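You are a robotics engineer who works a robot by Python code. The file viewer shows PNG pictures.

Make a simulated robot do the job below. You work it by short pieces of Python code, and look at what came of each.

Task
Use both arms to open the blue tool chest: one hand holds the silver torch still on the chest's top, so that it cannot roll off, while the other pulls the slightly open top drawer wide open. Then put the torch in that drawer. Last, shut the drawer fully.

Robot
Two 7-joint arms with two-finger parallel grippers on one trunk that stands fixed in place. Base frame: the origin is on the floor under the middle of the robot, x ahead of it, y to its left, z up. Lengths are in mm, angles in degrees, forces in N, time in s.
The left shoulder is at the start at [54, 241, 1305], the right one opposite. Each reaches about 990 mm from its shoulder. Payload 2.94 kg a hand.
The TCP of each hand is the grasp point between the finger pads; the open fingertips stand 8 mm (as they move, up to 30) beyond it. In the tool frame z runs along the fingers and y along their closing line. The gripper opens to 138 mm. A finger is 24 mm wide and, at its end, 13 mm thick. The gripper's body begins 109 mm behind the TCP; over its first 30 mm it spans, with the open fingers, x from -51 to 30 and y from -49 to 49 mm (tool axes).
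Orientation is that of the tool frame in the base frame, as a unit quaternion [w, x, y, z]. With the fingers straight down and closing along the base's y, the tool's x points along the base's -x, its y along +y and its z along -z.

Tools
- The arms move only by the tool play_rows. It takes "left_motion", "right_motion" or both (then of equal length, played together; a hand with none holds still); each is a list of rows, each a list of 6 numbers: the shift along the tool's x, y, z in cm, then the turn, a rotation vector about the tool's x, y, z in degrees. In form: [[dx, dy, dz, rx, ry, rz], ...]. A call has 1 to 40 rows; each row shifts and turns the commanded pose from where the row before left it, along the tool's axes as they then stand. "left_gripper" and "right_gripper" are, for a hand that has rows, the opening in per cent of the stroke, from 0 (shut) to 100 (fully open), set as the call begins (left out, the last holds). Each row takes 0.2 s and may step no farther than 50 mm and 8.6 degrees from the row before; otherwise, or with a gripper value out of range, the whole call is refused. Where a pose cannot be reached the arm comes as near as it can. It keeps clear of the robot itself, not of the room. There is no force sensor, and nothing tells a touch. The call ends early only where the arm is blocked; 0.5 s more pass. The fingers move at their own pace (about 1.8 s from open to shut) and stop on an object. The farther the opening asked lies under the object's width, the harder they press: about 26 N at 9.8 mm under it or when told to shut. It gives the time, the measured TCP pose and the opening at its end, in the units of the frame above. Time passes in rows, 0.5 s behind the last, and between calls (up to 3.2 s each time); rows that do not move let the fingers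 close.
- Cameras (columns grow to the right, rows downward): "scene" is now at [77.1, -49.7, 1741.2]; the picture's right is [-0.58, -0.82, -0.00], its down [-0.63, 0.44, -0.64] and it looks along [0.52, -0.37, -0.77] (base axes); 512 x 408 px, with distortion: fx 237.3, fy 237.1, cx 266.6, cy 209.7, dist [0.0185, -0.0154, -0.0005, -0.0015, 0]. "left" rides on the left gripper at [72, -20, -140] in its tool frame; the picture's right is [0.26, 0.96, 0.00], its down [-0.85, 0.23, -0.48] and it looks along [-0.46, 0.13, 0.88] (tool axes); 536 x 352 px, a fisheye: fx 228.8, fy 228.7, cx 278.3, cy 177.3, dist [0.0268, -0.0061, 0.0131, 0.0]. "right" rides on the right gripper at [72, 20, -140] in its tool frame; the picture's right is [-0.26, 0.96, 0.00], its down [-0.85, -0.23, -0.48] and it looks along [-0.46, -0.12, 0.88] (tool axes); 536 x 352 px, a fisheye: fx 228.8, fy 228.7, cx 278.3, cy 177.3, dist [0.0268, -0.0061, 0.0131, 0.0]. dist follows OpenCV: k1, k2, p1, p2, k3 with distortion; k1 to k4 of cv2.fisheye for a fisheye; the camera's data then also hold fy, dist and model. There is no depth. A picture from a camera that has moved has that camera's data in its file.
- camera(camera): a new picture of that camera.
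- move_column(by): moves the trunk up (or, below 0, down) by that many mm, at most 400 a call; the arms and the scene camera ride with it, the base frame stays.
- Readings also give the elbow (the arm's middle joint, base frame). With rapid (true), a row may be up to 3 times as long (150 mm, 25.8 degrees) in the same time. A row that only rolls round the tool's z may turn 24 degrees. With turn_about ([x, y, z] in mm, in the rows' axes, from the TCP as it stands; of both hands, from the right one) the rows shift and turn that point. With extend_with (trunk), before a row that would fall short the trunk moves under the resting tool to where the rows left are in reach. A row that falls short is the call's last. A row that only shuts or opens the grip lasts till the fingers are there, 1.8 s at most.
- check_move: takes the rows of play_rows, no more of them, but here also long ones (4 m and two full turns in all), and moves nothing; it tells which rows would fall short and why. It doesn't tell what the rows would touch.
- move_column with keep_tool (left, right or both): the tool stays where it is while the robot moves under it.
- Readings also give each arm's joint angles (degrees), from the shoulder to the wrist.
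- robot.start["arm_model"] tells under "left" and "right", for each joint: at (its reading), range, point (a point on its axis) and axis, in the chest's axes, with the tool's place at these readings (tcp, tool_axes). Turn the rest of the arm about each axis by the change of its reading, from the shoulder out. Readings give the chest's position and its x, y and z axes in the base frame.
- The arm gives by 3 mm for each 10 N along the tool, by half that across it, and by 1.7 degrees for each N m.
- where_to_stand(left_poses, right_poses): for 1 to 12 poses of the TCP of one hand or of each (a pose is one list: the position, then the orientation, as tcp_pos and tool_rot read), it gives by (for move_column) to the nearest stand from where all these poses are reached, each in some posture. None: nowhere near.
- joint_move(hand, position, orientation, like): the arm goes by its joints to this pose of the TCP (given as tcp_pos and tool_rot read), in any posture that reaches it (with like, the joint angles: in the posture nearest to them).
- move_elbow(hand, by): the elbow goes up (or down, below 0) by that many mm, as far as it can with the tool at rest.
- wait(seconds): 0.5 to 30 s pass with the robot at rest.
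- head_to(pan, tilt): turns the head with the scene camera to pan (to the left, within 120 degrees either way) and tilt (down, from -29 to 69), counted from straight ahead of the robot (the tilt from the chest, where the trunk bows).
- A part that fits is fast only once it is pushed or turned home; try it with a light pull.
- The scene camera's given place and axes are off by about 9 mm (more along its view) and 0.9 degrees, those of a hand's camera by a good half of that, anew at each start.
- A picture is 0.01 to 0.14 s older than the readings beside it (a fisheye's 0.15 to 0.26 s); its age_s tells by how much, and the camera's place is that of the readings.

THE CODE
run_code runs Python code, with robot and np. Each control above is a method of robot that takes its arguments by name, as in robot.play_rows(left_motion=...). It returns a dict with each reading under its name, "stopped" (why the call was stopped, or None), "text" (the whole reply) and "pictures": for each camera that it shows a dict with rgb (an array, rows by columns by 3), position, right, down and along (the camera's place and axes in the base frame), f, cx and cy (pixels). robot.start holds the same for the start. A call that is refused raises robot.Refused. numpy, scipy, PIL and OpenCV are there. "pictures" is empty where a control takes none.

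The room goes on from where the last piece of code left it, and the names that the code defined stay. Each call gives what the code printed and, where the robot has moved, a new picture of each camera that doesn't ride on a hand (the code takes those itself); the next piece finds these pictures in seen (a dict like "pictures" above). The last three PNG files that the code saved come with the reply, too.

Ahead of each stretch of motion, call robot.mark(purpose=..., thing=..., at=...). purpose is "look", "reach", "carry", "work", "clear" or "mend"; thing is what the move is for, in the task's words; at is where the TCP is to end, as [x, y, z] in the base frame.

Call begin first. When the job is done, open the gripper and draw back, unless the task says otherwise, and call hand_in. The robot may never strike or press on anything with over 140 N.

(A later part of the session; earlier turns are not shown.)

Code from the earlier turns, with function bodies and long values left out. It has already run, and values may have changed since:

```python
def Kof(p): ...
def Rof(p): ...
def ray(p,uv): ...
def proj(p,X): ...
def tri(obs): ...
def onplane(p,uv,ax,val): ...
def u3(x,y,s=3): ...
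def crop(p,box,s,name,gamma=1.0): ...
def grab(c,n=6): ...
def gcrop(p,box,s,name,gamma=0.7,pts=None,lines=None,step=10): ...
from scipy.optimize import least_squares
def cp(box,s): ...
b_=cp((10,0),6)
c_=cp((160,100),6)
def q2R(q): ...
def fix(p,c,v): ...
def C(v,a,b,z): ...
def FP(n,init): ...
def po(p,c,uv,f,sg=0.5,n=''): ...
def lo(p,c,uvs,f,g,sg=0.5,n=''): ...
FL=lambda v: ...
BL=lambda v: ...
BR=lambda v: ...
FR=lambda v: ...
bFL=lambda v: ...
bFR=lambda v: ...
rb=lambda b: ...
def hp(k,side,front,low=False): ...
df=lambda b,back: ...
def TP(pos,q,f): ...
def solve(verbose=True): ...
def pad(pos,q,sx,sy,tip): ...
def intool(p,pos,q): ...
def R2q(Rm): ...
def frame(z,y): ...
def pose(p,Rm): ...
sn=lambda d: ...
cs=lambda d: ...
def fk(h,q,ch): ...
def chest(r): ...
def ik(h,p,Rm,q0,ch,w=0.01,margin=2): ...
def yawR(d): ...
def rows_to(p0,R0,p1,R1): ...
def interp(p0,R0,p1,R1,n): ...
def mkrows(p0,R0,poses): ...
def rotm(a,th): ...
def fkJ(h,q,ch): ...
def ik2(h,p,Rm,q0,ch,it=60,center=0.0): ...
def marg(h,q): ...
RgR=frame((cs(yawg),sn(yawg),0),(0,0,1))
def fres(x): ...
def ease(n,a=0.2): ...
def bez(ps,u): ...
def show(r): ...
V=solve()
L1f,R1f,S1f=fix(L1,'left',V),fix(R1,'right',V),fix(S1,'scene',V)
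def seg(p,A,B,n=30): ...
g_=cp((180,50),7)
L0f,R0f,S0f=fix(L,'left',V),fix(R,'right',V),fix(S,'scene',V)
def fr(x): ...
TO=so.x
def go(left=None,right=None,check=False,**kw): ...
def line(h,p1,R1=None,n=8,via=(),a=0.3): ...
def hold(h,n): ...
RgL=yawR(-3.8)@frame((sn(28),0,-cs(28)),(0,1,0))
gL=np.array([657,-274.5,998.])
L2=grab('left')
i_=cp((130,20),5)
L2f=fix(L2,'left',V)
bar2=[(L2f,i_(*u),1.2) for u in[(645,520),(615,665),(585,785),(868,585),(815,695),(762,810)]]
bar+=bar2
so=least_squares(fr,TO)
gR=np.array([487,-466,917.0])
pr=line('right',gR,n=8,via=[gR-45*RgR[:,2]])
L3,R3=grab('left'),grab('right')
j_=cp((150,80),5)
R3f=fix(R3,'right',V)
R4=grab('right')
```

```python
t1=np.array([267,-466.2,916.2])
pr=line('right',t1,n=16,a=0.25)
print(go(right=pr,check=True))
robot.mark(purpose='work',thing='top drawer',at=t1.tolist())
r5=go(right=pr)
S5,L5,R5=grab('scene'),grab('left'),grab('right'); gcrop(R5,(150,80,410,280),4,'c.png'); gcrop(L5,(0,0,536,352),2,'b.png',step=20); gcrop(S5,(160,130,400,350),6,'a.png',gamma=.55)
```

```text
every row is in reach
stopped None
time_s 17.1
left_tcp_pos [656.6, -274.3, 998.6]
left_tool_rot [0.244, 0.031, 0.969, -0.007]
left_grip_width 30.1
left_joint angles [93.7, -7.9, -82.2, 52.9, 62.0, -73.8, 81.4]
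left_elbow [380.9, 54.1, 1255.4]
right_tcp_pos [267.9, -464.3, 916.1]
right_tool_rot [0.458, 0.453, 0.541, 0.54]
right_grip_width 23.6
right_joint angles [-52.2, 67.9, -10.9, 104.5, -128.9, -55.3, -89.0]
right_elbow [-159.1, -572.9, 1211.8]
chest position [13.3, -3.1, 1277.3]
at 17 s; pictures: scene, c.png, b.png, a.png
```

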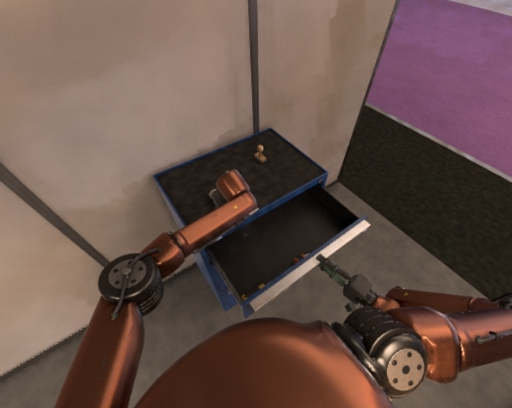

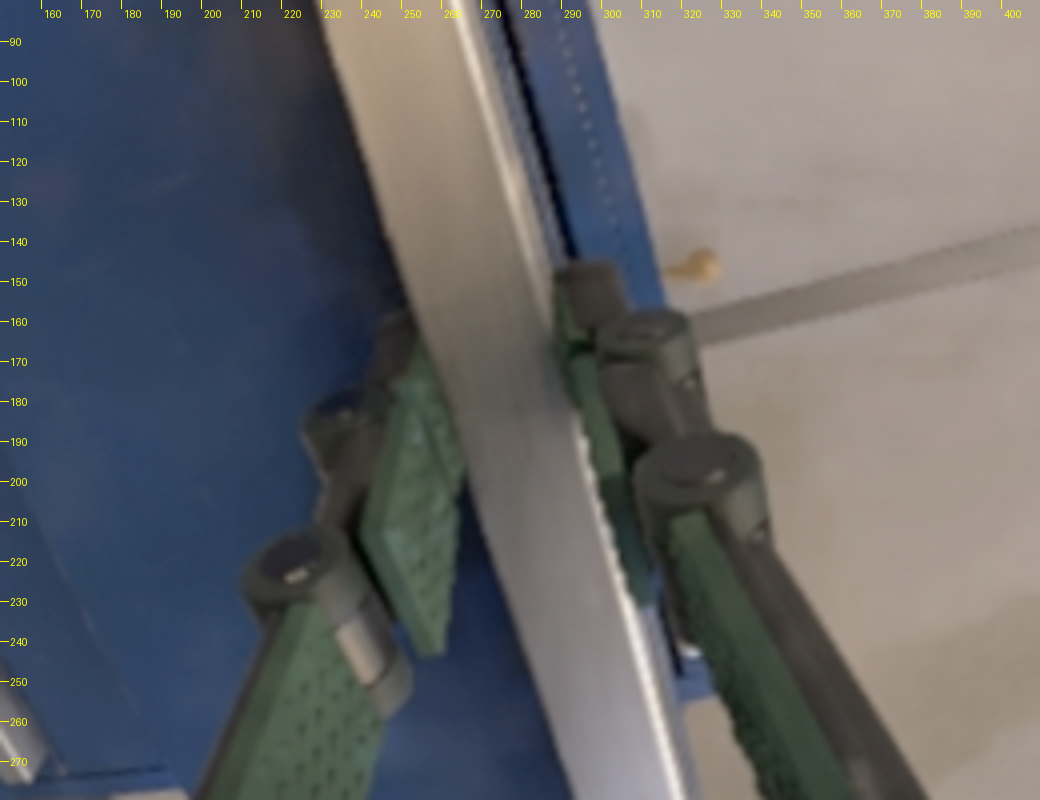

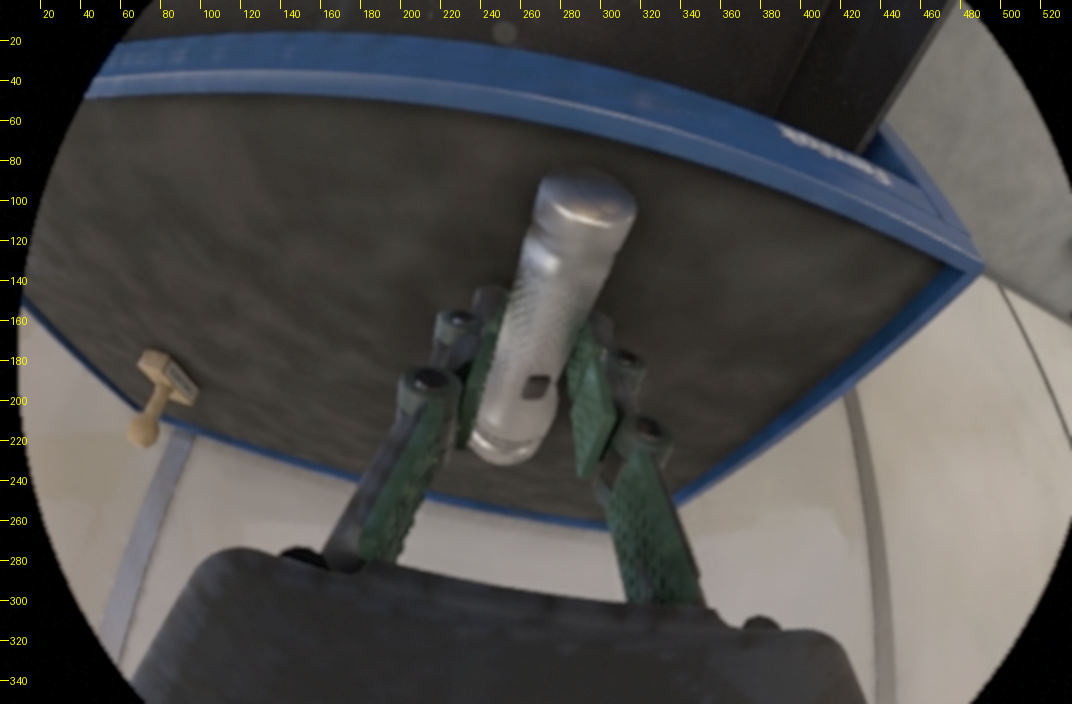

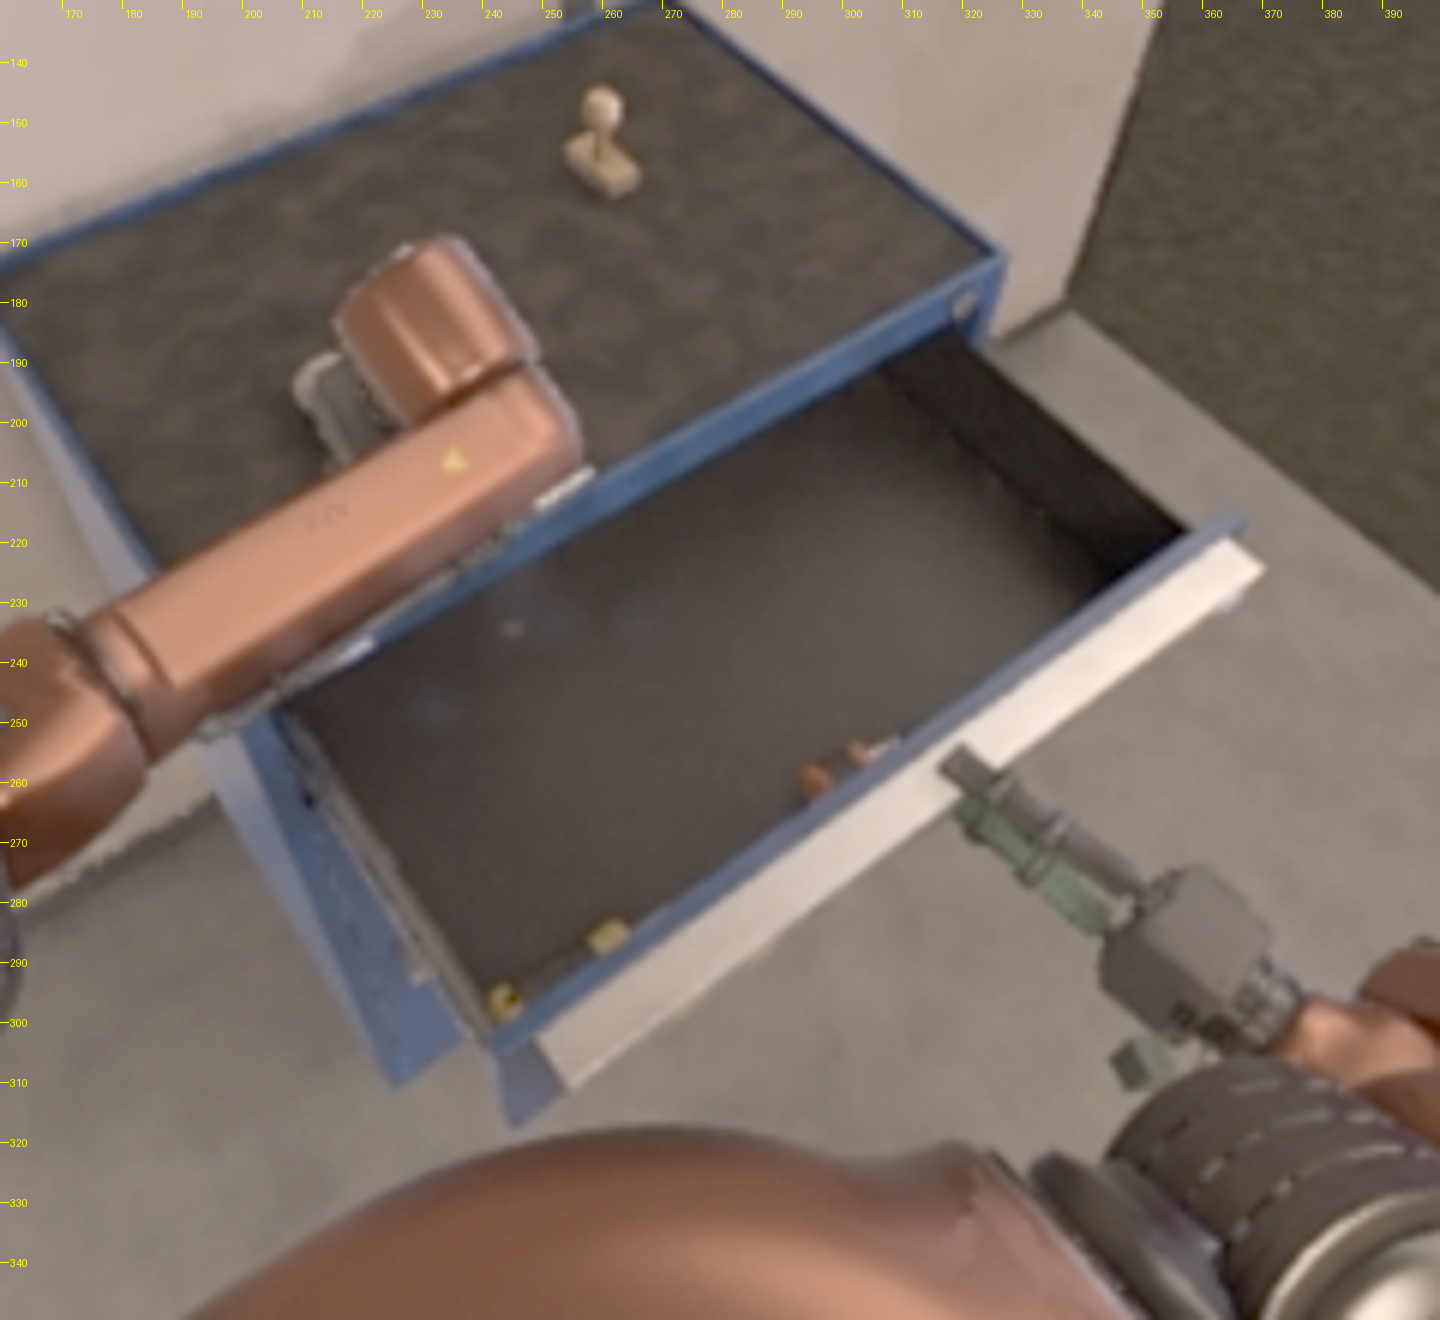

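```python
k_=cp((160,130),6); S5f=fix(S5,'scene',V)
print('slide end',[onplane(S5f,k_(420,978),1,y) for y in(-132,-138,-144)], 'start',[onplane(L0f,b_(1480,302),2,z) for z in (820,850,880)])
print('panel bottom L',onplane(S5f,k_(513,1130),0,307),'top',onplane(S5f,k_(492,1058),0,307))
print('right wall top',onplane(S5f,k_(1080,440),1,-752),onplane(S5f,k_(1080,440),1,-757),'floor',onplane(S5f,k_(1020,492),1,-752),onplane(S5f,k_(1020,492),1,-757))
lines=[]
for xf in(140,):
    for z in(780,930):
        lines.append(seg(R0f,[xf+34,-134,z],[xf+34,-500,z])); lines.append(seg(R0f,[xf+34,-134,z],[500,-134,z]))
    lines.append(seg(R0f,[xf,-158,905],[xf,-500,905]))
gcrop(R0f,(150,0,536,200),4,'c.png',lines=lines,step=20)
for x in (230,190,150,120): print(x,go(right=[(np.array([x,-466.3,916.2]),RgR)],check=True))
```

```text
slide end [array([ 408.3, -132. ,  827.5]), array([ 432.4, -138. ,  761.7]), array([ 456.4, -144. ,  695.9])] start [array([ 553.5, -136.5,  820. ]), array([ 554.6, -133.6,  850. ]), array([ 555.6, -130.7,  880. ])]
panel bottom L [ 307.  -133.9  787.9] top [ 307.  -130.9  940.6]
right wall top [ 442.1 -752.   897.2] [ 444.7 -757.   891.2] floor [ 475.7 -752.   796.8] [ 478.6 -757.   790.1]
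230 every row is in reach
190 every row is in reach
150 every row is in reach
120 every row is in reach
at 17 s; pictures: scene, c.png
```

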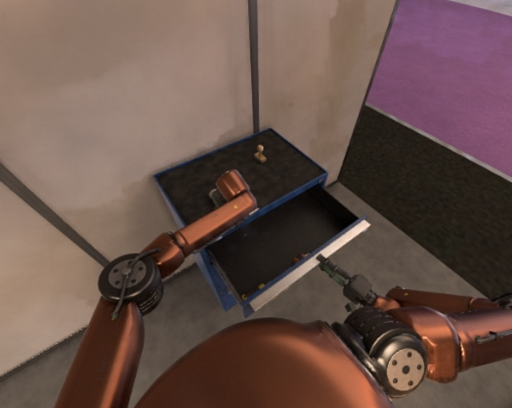

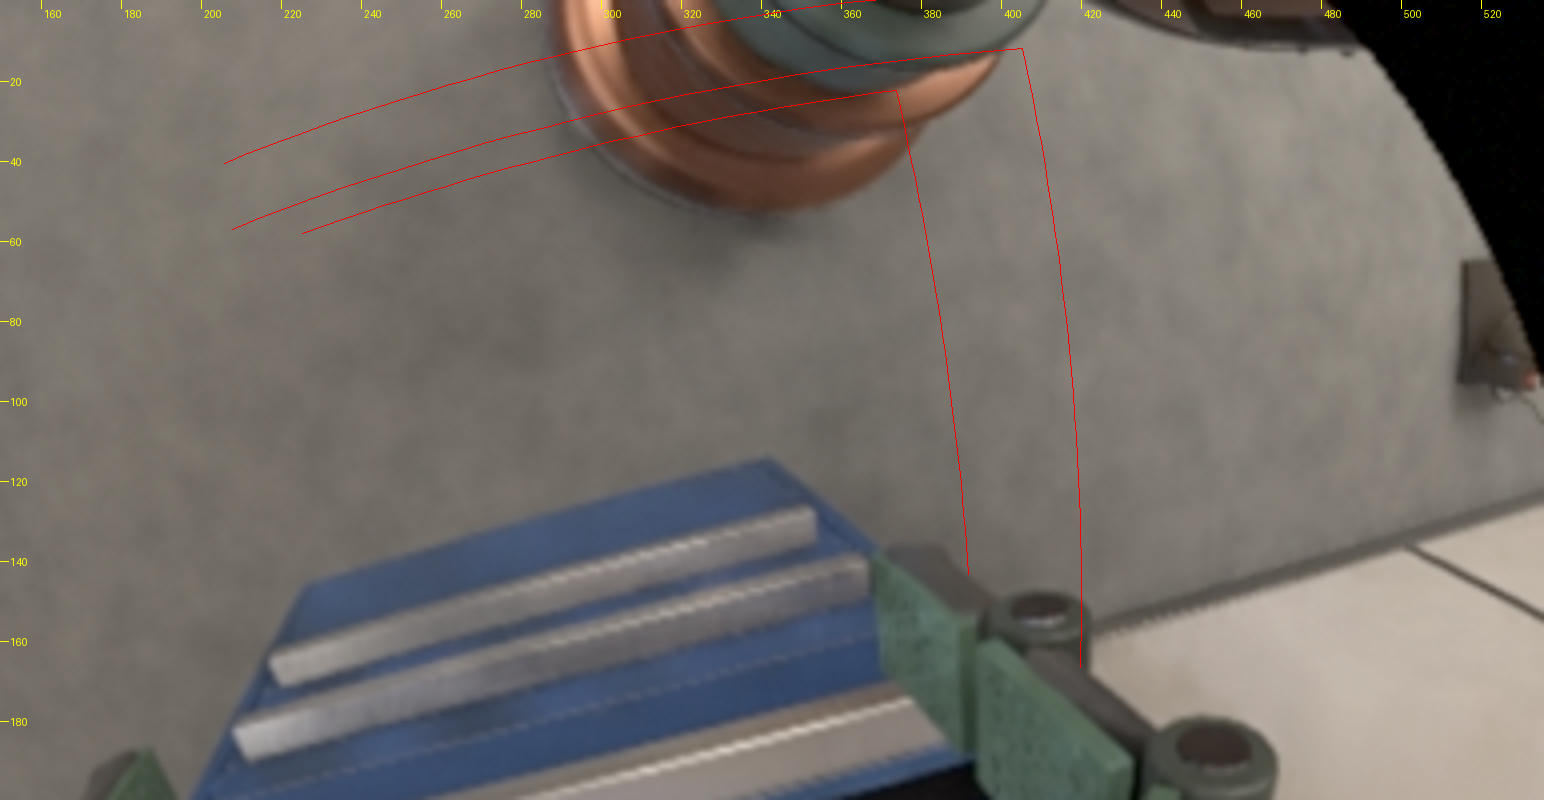

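```python
robot.mark(purpose='work',thing='top drawer',at=[162,-466.3,916.2])
for x in (230,196,162):
    r6=go(right=line('right',np.array([x,-466.3,916.2]),n=4,a=0.3))
    lag=r6['right_tcp_pos'][0]-x; print('LAG',lag)
    if lag>4 or r6['stopped'] or abs(r6['right_grip_width']-23.6)>1.5: break
S6,R6=grab('scene'),grab('right'); gcrop(R6,(150,80,410,280),4,'c.png'); gcrop(S6,(160,130,420,370),6,'a.png',gamma=.55)
```

```text
stopped None
time_s 18.3
left_tcp_pos [656.5, -274.4, 998.6]
left_tool_rot [0.244, 0.031, 0.969, -0.007]
left_grip_width 30.1
left_joint angles [93.7, -7.9, -82.2, 53.0, 61.9, -73.8, 81.4]
left_elbow [380.9, 54.1, 1255.4]
right_tcp_pos [231.4, -464.9, 916.1]
right_tool_rot [0.458, 0.453, 0.541, 0.54]
right_grip_width 23.2
right_joint angles [-56.5, 67.7, -11.2, 104.1, -130.6, -59.7, -88.7]
right_elbow [-172.7, -566.8, 1225.7]
chest position [13.2, -3.1, 1277.3]
LAG 1.4000000000000057
stopped None
time_s 19.5
left_tcp_pos [656.4, -274.4, 998.6]
left_tool_rot [0.244, 0.031, 0.969, -0.007]
left_grip_width 30.1
left_joint angles [93.7, -7.9, -82.2, 52.9, 62.0, -73.7, 81.4]
left_elbow [380.9, 54.1, 1255.4]
right_tcp_pos [197.4, -465.5, 916.5]
right_tool_rot [0.458, 0.453, 0.541, 0.54]
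right_grip_width 23.2
right_joint angles [-59.9, 67.2, -11.6, 103.3, -132.3, -63.7, -88.4]
right_elbow [-184.5, -560.5, 1236.0]
chest position [13.1, -3.1, 1277.3]
LAG 1.4000000000000057
stopped None
time_s 20.7
left_tcp_pos [656.5, -274.6, 998.6]
left_tool_rot [0.244, 0.032, 0.969, -0.008]
left_grip_width 30.1
left_joint angles [93.8, -8.0, -83.0, 52.7, 62.6, -73.2, 81.6]
left_elbow [377.4, 54.7, 1257.4]
right_tcp_pos [164.9, -465.8, 916.5]
right_tool_rot [0.458, 0.454, 0.541, 0.54]
right_grip_width 23.2
right_joint angles [-60.7, 69.3, -16.9, 101.5, -130.8, -70.2, -90.5]
right_elbow [-179.6, -565.5, 1244.8]
chest position [12.9, -1.4, 1280.0]
LAG 2.9000000000000057
at 21 s; pictures: scene, c.png, a.png
```

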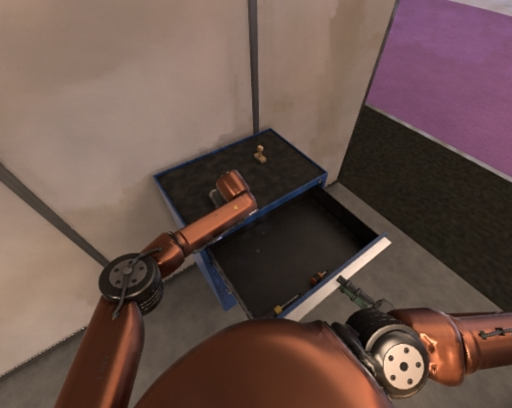

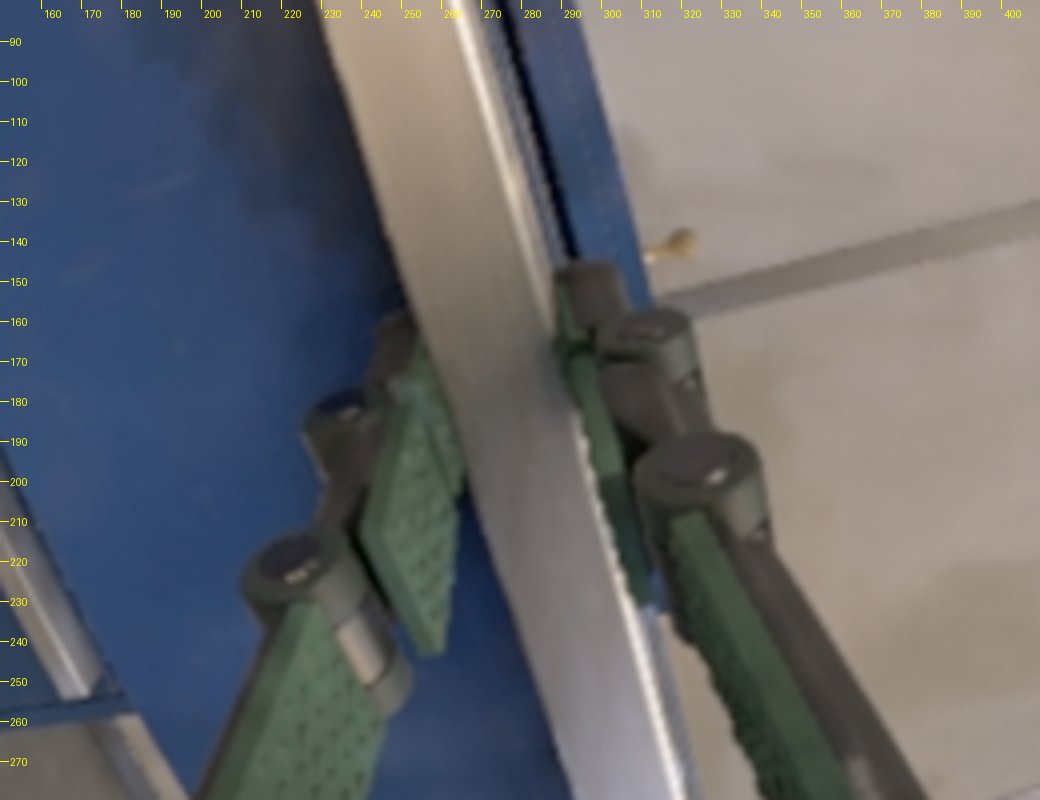

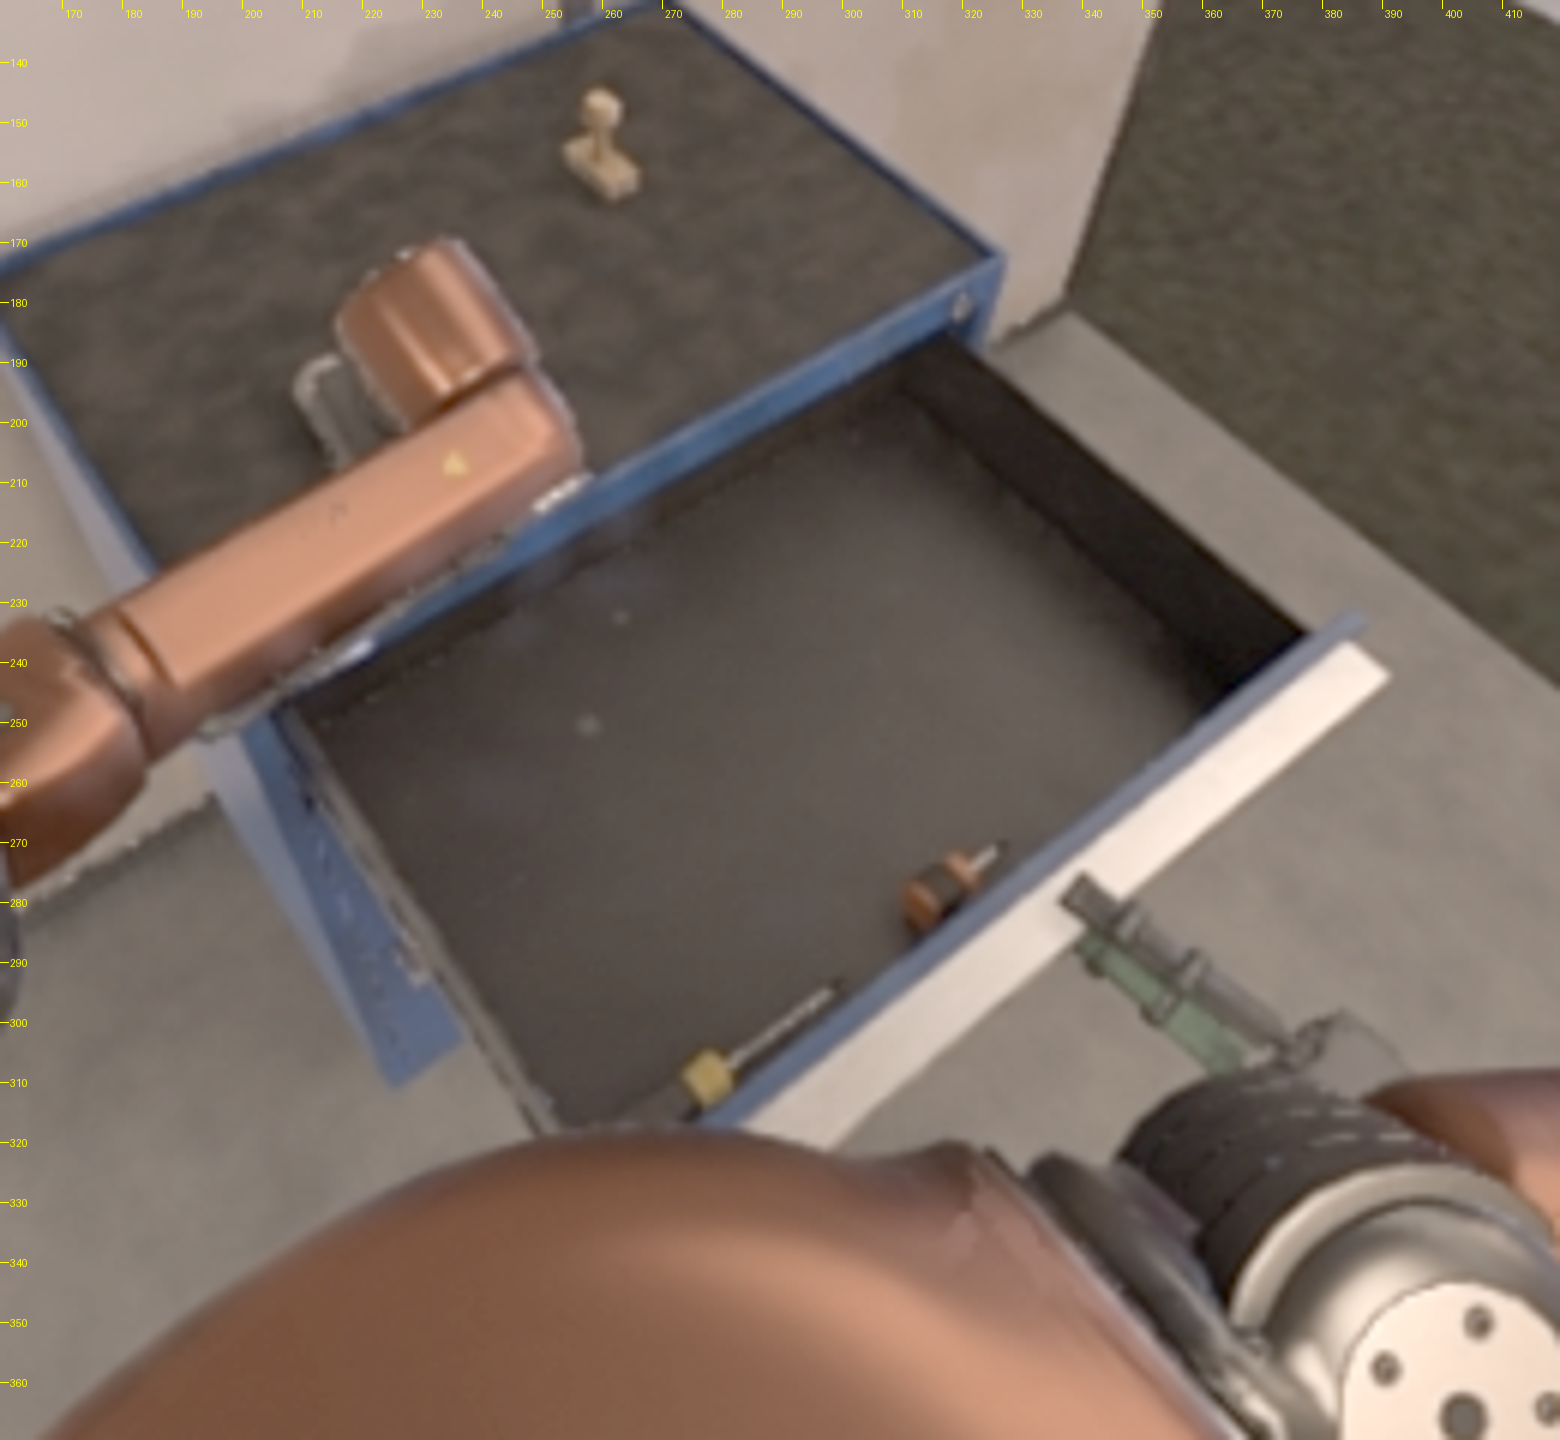

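```python
S6f=fix(S6,'scene',V); L5f=fix(L5,'left',V); L6=grab('left'); L6f=fix(L6,'left',V)
def shifted(p,dx):
    q=dict(p); q['position']=p['position']+np.array([dx,0,0]); return q
dx=r6['right_tcp_pos'][0]-r5['right_tcp_pos'][0]
spot=tri([(shifted(S5f,dx),k_(513,628)),(S6f,k_(588,725)),(shifted(L5f,dx),u3(504,33,2))]); print(dx,spot)
zf=spot[0][2]
print('back',[onplane(S6f,k_(*u),2,zf) for u in[(380,692),(630,548),(880,392)]])
print('tools',[onplane(S6f,k_(*u),2,zf+13) for u in[(707,1075),(840,985),(918,895),(1003,848)]])
print('right floor',onplane(S6f,k_(1100,600),2,zf), 'left floor',onplane(S6f,k_(480,990),2,zf))
gcrop(L6,(100,0,500,120),4,'b.png',gamma=.5)
```

```text
-102.99999999999997 (array([ 512. , -333.9,  790.9]), [0.5, 0.8, 0.6])
back [array([ 626.9, -222.4,  790.9]), array([ 624.8, -455.2,  790.9]), array([ 633.1, -738.8,  790.9])]
tools [array([ 258.1, -248.9,  803.9]), array([ 251.2, -354. ,  803.9]), array([ 266. , -437.7,  803.9]), array([ 256. , -509.3,  803.9])]
right floor [ 362.9 -730.6  790.9] left floor [ 391.7 -163.6  790.9]
at 21 s; pictures: b.png
```

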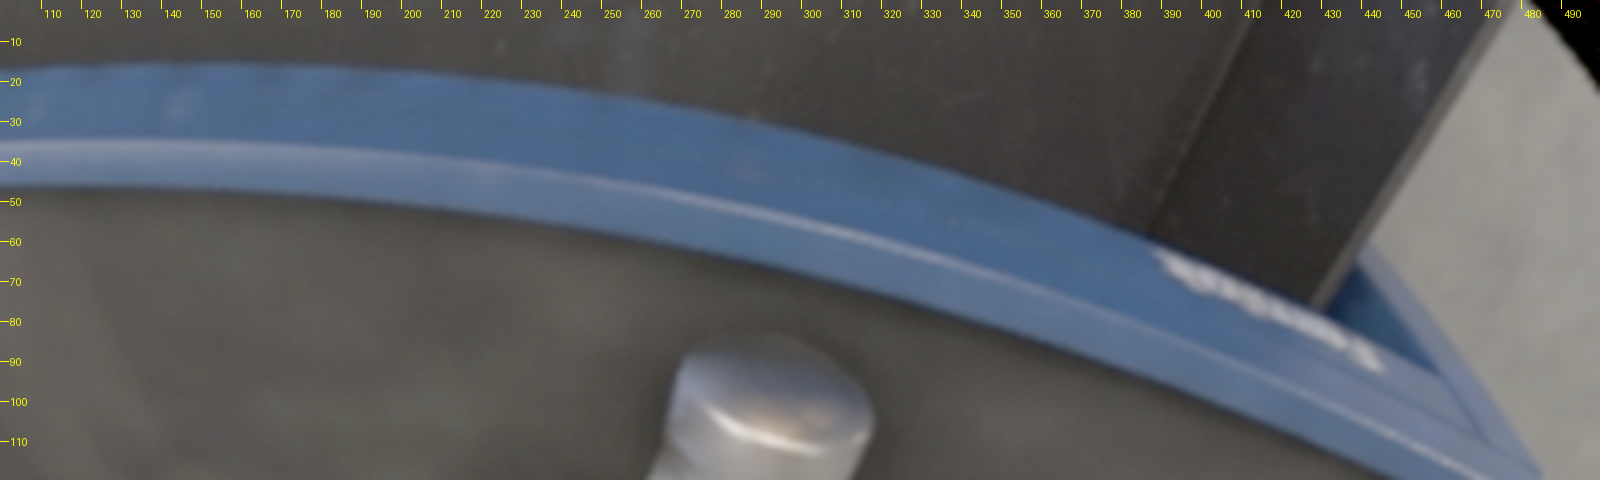

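```python
from scipy.interpolate import splprep,splev
def curve(ctrl,n,a=0.2):
    from scipy.interpolate import BSpline
    ctrl=np.array(ctrl,float);k=min(3,len(ctrl)-1);m=len(ctrl)
    t=np.r_[[0]*k,np.linspace(0,1,m-k+1),[1]*k]; pts=BSpline(t,ctrl,k)(np.linspace(0,1,600))
    d=np.r_[0,np.cumsum(np.linalg.norm(np.diff(pts,axis=0),axis=1))]
    return np.array([[np.interp(u*d[-1],d,pts[:,i]) for i in range(3)] for u in ease(n,a)])
y=-274.5
pts=curve([gL,[657,y,1025],[645,y,1055],[560,y,1058],[470,y,1058],[432,y,1040],[430,y,960],[430,y,862]],22)
pl=[(p,RgL) for p in pts]
for p in pts: print(p.round(), 'head',(p[0]+111).round(),(p[2]-36).round())
print(go(left=pl+[(np.array([430,y,822.]),RgL)],check=True))
q=r6['left_joint angles']
for p in list(pts)+[np.array([430,y,826.])]: q,e=ik2('left',p,RgL,q,chest(r6))
print(q.round(),e,fkJ('left',q,chest(r6))[2].round())
```

```text
[ 657. -274. 1001.] head 768.0 965.0
[ 657. -275. 1009.] head 768.0 973.0
[ 654. -275. 1023.] head 765.0 987.0
[ 645. -275. 1040.] head 756.0 1004.0
[ 624. -274. 1052.] head 735.0 1016.0
[ 600. -274. 1056.] head 711.0 1020.0
[ 575. -274. 1057.] head 686.0 1021.0
[ 551. -274. 1058.] head 662.0 1022.0
[ 526. -274. 1058.] head 637.0 1022.0
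[ 502. -274. 1057.] head 613.0 1021.0
[ 478. -274. 1055.] head 589.0 1019.0
[ 454. -274. 1047.] head 565.0 1011.0
[ 440. -274. 1028.] head 551.0 992.0
[ 434. -274. 1005.] head 545.0 969.0
[ 432. -274.  980.] head 543.0 944.0
[ 431. -274.  956.] head 542.0 920.0
[ 430. -274.  931.] head 541.0 895.0
[ 430. -274.  907.] head 541.0 871.0
[ 430. -274.  887.] head 541.0 851.0
[ 430. -274.  873.] head 541.0 837.0
[ 430. -274.  865.] head 541.0 829.0
[ 430. -274.  862.] head 541.0 826.0
every row is in reach
[  80.  -11. -101.   82.   47.  -79.  118.] 0.011394426865210803 [[  32.  174. 1280.]
 [  55.  243. 1296.]
 [ 151.  198. 1261.]
 [ 362.   68. 1169.]
 [ 349.  -35. 1117.]
 [ 310. -267. 1053.]
 [ 335. -268. 1004.]]
at 21 s; pictures: scene
```

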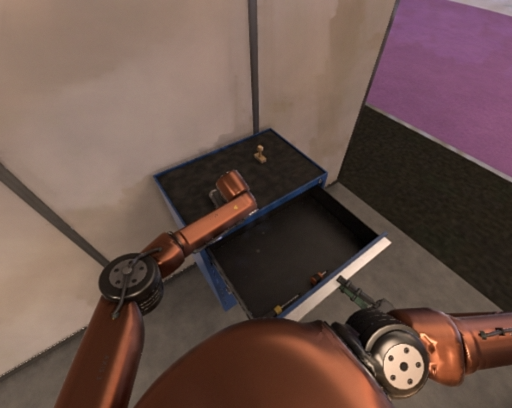

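```python
robot.mark(purpose='carry',thing='silver torch',at=[430,y,828])
r7=go(left=pl)
S7,L7=grab('scene'),grab('left',10); gcrop(L7,(0,0,536,352),3,'b.png',step=20,gamma=.5); gcrop(S7,(160,130,420,370),5,'a.png',gamma=.55)
```

```text
stopped None
time_s 26.2
left_tcp_pos [429.6, -273.3, 862.0]
left_tool_rot [0.242, 0.032, 0.97, -0.007]
left_grip_width 30.1
left_joint angles [83.2, -8.5, -97.6, 87.1, 48.9, -82.4, 118.4]
left_elbow [373.0, 73.5, 1190.2]
right_tcp_pos [162.6, -464.7, 916.4]
right_tool_rot [0.458, 0.455, 0.54, 0.54]
right_grip_width 23.6
right_joint angles [-61.3, 69.6, -16.6, 101.9, -130.6, -70.3, -90.7]
right_elbow [-182.8, -566.9, 1248.1]
chest position [13.7, -1.6, 1277.4]
at 26 s; pictures: scene, b.png, a.png
```

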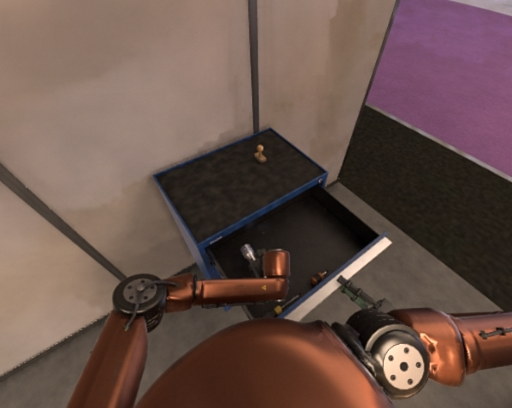

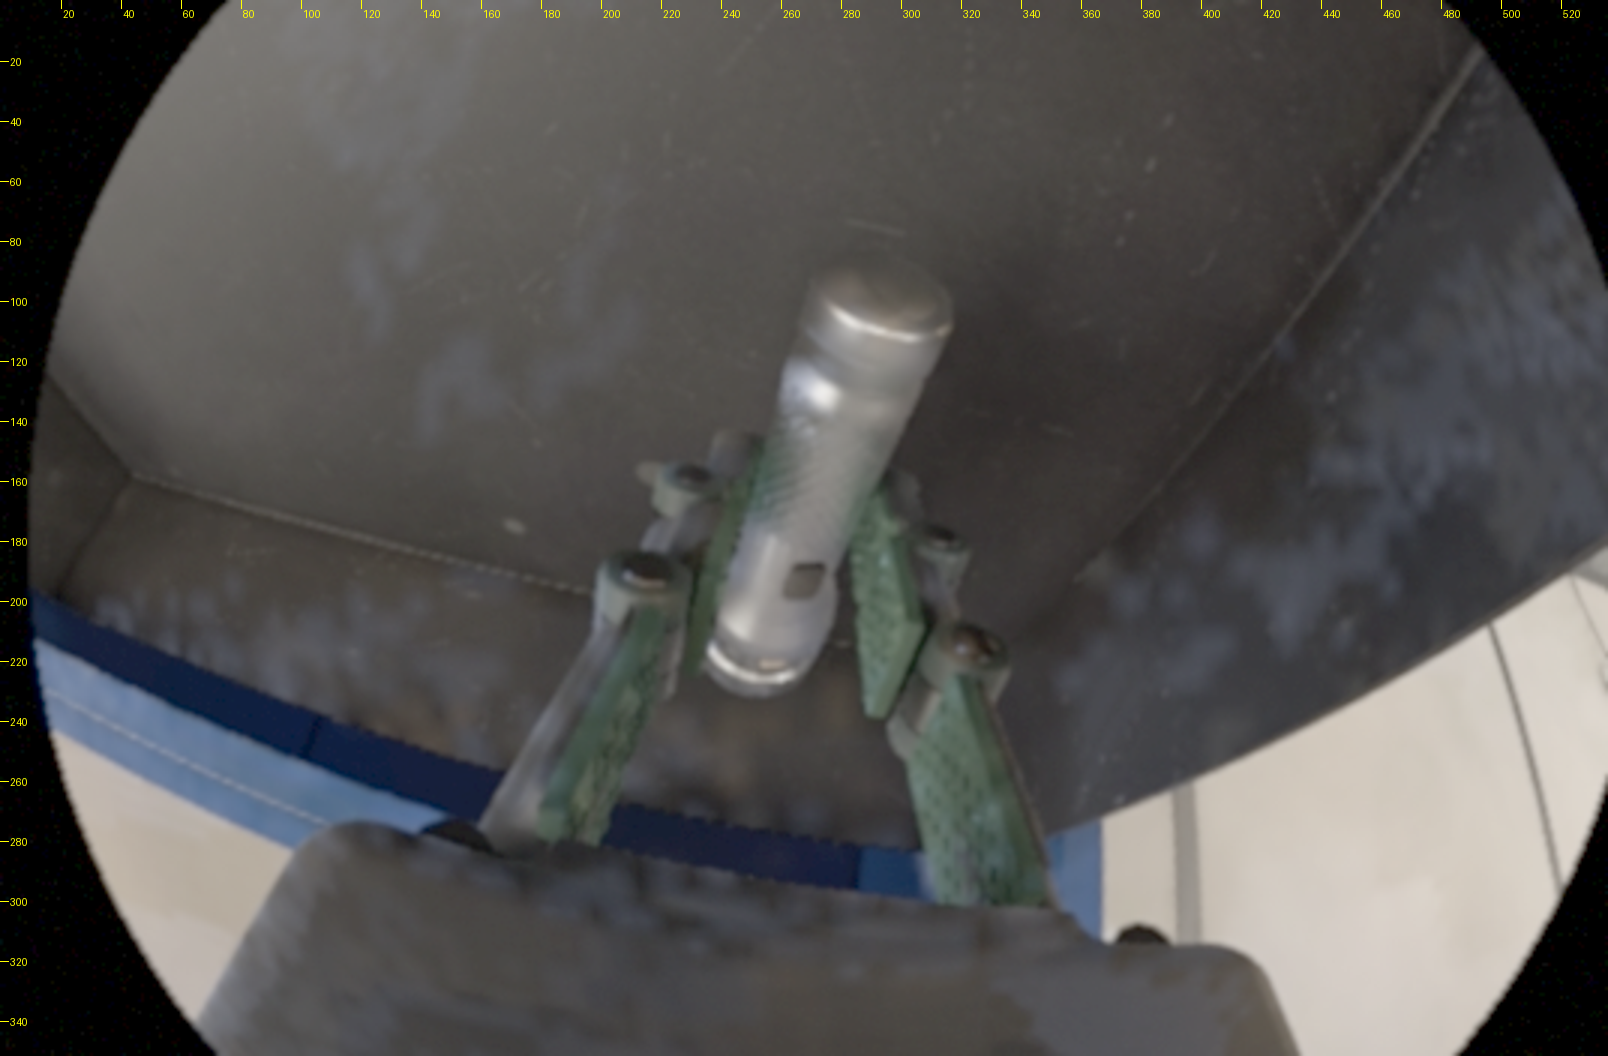

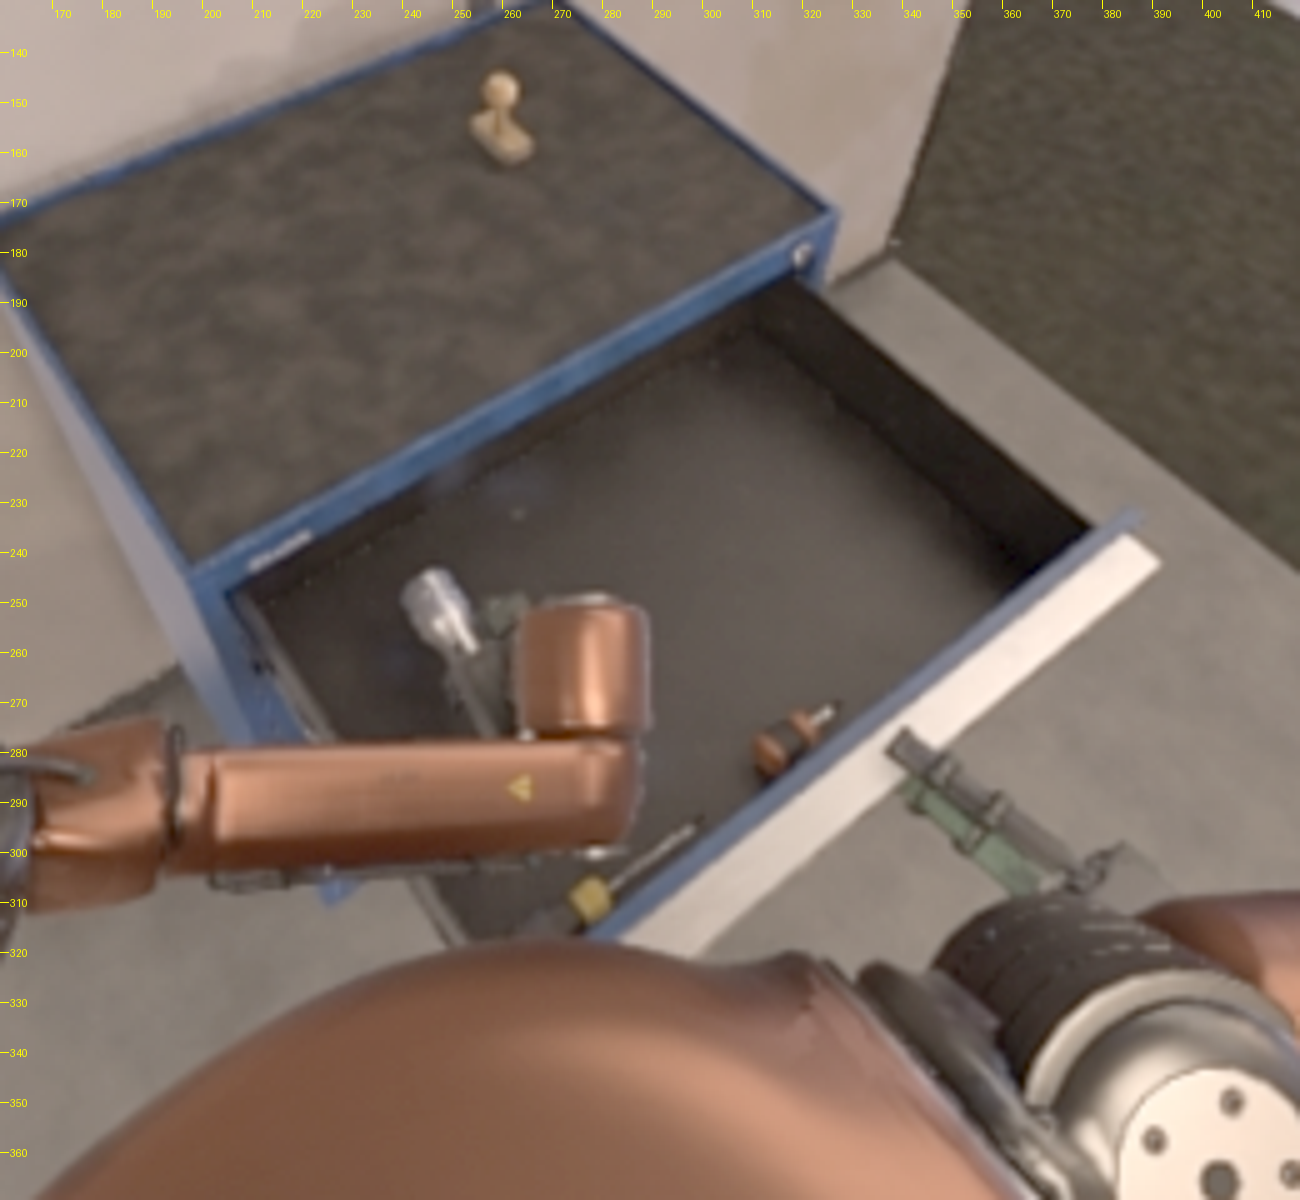

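```python
L7f=fix(L7,'left',V); S7f=fix(S7,'scene',V)
print('spot2',tri([(L7f,u3(514,525)),(S6f,k_(621,617))]))
print('spot1',tri([(L7f,u3(655,472)),(shifted(L5f,dx-2),u3(504,33,2)),(S6f,k_(588,725))]))
print('back R corner',onplane(L7f,u3(132,476),2,791),onplane(L7f,u3(500,577),2,791))
m_=cp((100,0),4)
for z in (785,791,797): print(z,[onplane(L7f,u3(*u),2,z) for u in[(1420,140),(1290,330),(1160,490)]],[onplane(L6f,m_(*u),2,z) for u in[(1245,20),(1160,205)]])
```

```text
spot2 (array([ 572.7, -408.3,  794.6]), [0.2, 0.2])
spot1 (array([ 509.9, -333.1,  793.3]), [0.1, 0.1, 0.1])
back R corner [ 638.8 -766.9  791. ] [ 641.9 -434.7  791. ]
785 [array([ 307.2, -141.2,  785. ]), array([ 379.1, -139.1,  785. ]), array([ 465.1, -138.8,  785. ])] [array([ 540.7, -147.4,  785. ]), array([ 612.2, -144.8,  785. ])]
791 [array([ 306.7, -146.1,  791. ]), array([ 376. , -144.1,  791. ]), array([ 459. , -143.8,  791. ])] [array([ 540.2, -150. ,  791. ]), array([ 610.3, -147.4,  791. ])]
797 [array([ 306.1, -151. ,  797. ]), array([ 372.9, -149.1,  797. ]), array([ 452.9, -148.8,  797. ])] [array([ 539.8, -152.6,  797. ]), array([ 608.5, -150.1,  797. ])]
at 26 s; pictures: none, as the robot has not moved
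```

```python
robot.mark(purpose='carry',thing='silver torch',at=[430,y,829])
r8=go(left=line('left',np.array([430,y,829.]),n=6,a=0.4))
L8=grab('left'); gcrop(L8,(130,20,430,280),4,'b.png',gamma=.6)
```

```text
stopped None
time_s 27.7
left_tcp_pos [431.0, -274.2, 832.9]
left_tool_rot [0.245, 0.031, 0.969, -0.008]
left_grip_width 30.1
left_joint angles [81.1, -10.1, -100.8, 83.6, 47.2, -79.6, 118.9]
left_elbow [365.8, 68.6, 1173.0]
right_tcp_pos [162.4, -464.7, 916.4]
right_tool_rot [0.458, 0.455, 0.54, 0.54]
right_grip_width 23.6
right_joint angles [-61.0, 69.5, -16.8, 101.6, -130.7, -70.3, -90.6]
right_elbow [-182.0, -564.6, 1243.9]
chest position [13.1, -1.5, 1280.7]
at 28 s; pictures: scene, b.png
```

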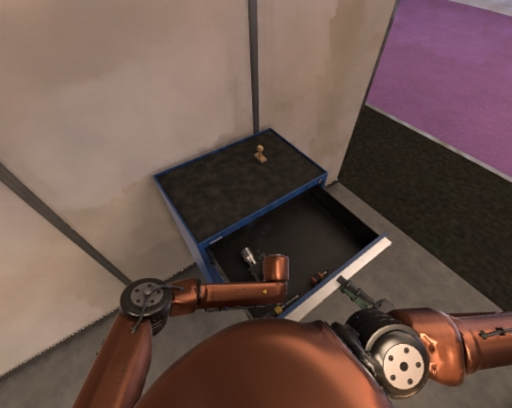

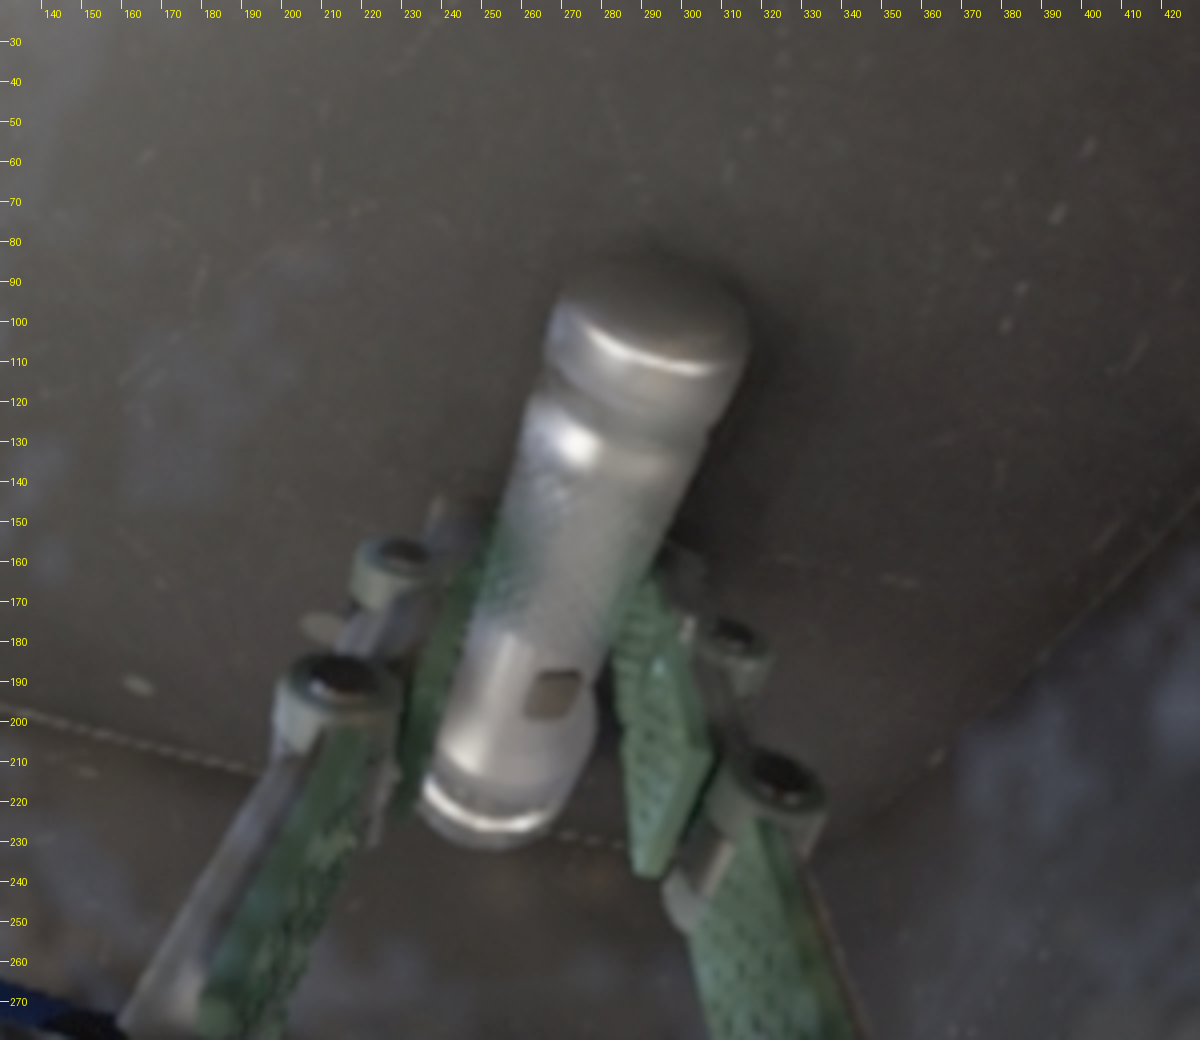

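```python
L8f=fix(L8,'left',V); n_=cp((130,20),4)
for a,b in [((1150,165),(1058,213)),((1132,216),(1021,289)),((1121,241),(1006,325)),((1168,120),(1088,146)),((552,127),(146,155)),((514,525),(138,685))]:
    print(tri([(L7f,u3(*a)),(L8f,n_(*b))]))
r=robot.camera(camera='left'); print(r['text'][:600])
```

```text
(array([ 346.7, -209.3,  788.1]), [0.3, 0.3])
(array([ 362.5, -207.7,  788.3]), [0.3, 0.3])
(array([ 369.7, -207.9,  790.3]), [0.0, 0.0])
(array([ 333.8, -210. ,  787.1]), [0.3, 0.3])
(array([ 367.2, -358.6,  798.7]), [0.6, 0.6])
(array([ 557.5, -401.7,  803.1]), [0.6, 0.6])
taken
at 28 s; pictures: none, as the robot has not moved
```

```python
up=np.array([440,-215,1110.])
pts=curve([[430,y,829],[428,y,900],[426,y,1000],[430,-260,1075],up],12,a=0.3)
pl=[(p,RgL) for p in pts]
print(go(left=pl,check=True))
robot.mark(purpose='clear',thing='silver torch',at=up.tolist())
r9=go(left=[(np.array([430,y,829.]),RgL)],left_gripper=50)
L9=grab('left',2); gcrop(L9,(130,20,430,280),3,'c.png',gamma=.6)
if r9['left_grip_width']>55:
    r10=go(left=pl)
    S10,L10=grab('scene'),grab('left'); gcrop(L10,(0,0,536,352),3,'b.png',step=20,gamma=.6); gcrop(S10,(160,130,420,370),5,'a.png',gamma=.55)
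```

```text
every row is in reach
stopped None
time_s 28.7
left_tcp_pos [428.5, -273.0, 830.6]
left_tool_rot [0.244, 0.031, 0.969, -0.007]
left_grip_width 69.3
left_joint angles [80.8, -10.2, -101.2, 83.4, 47.0, -79.4, 119.0]
left_elbow [363.0, 69.0, 1172.8]
right_tcp_pos [162.4, -464.7, 916.4]
right_tool_rot [0.458, 0.455, 0.54, 0.54]
right_grip_width 23.6
right_joint angles [-61.1, 69.5, -16.8, 101.7, -130.7, -70.3, -90.6]
right_elbow [-178.1, -565.0, 1248.6]
chest position [13.4, -1.7, 1280.6]
stopped None
time_s 31.7
left_tcp_pos [439.9, -215.0, 1111.8]
left_tool_rot [0.244, 0.031, 0.969, -0.008]
left_grip_width 69.3
left_joint angles [99.9, 8.9, -74.7, 109.9, 68.4, -98.3, 115.9]
left_elbow [413.7, 141.4, 1333.2]
right_tcp_pos [162.3, -464.7, 916.4]
right_tool_rot [0.458, 0.455, 0.54, 0.54]
right_grip_width 23.6
right_joint angles [-60.9, 69.4, -16.9, 101.5, -130.8, -70.3, -90.6]
right_elbow [-178.1, -565.0, 1248.6]
chest position [12.7, -2.2, 1280.9]
at 32 s; pictures: scene, c.png, b.png, a.png
```

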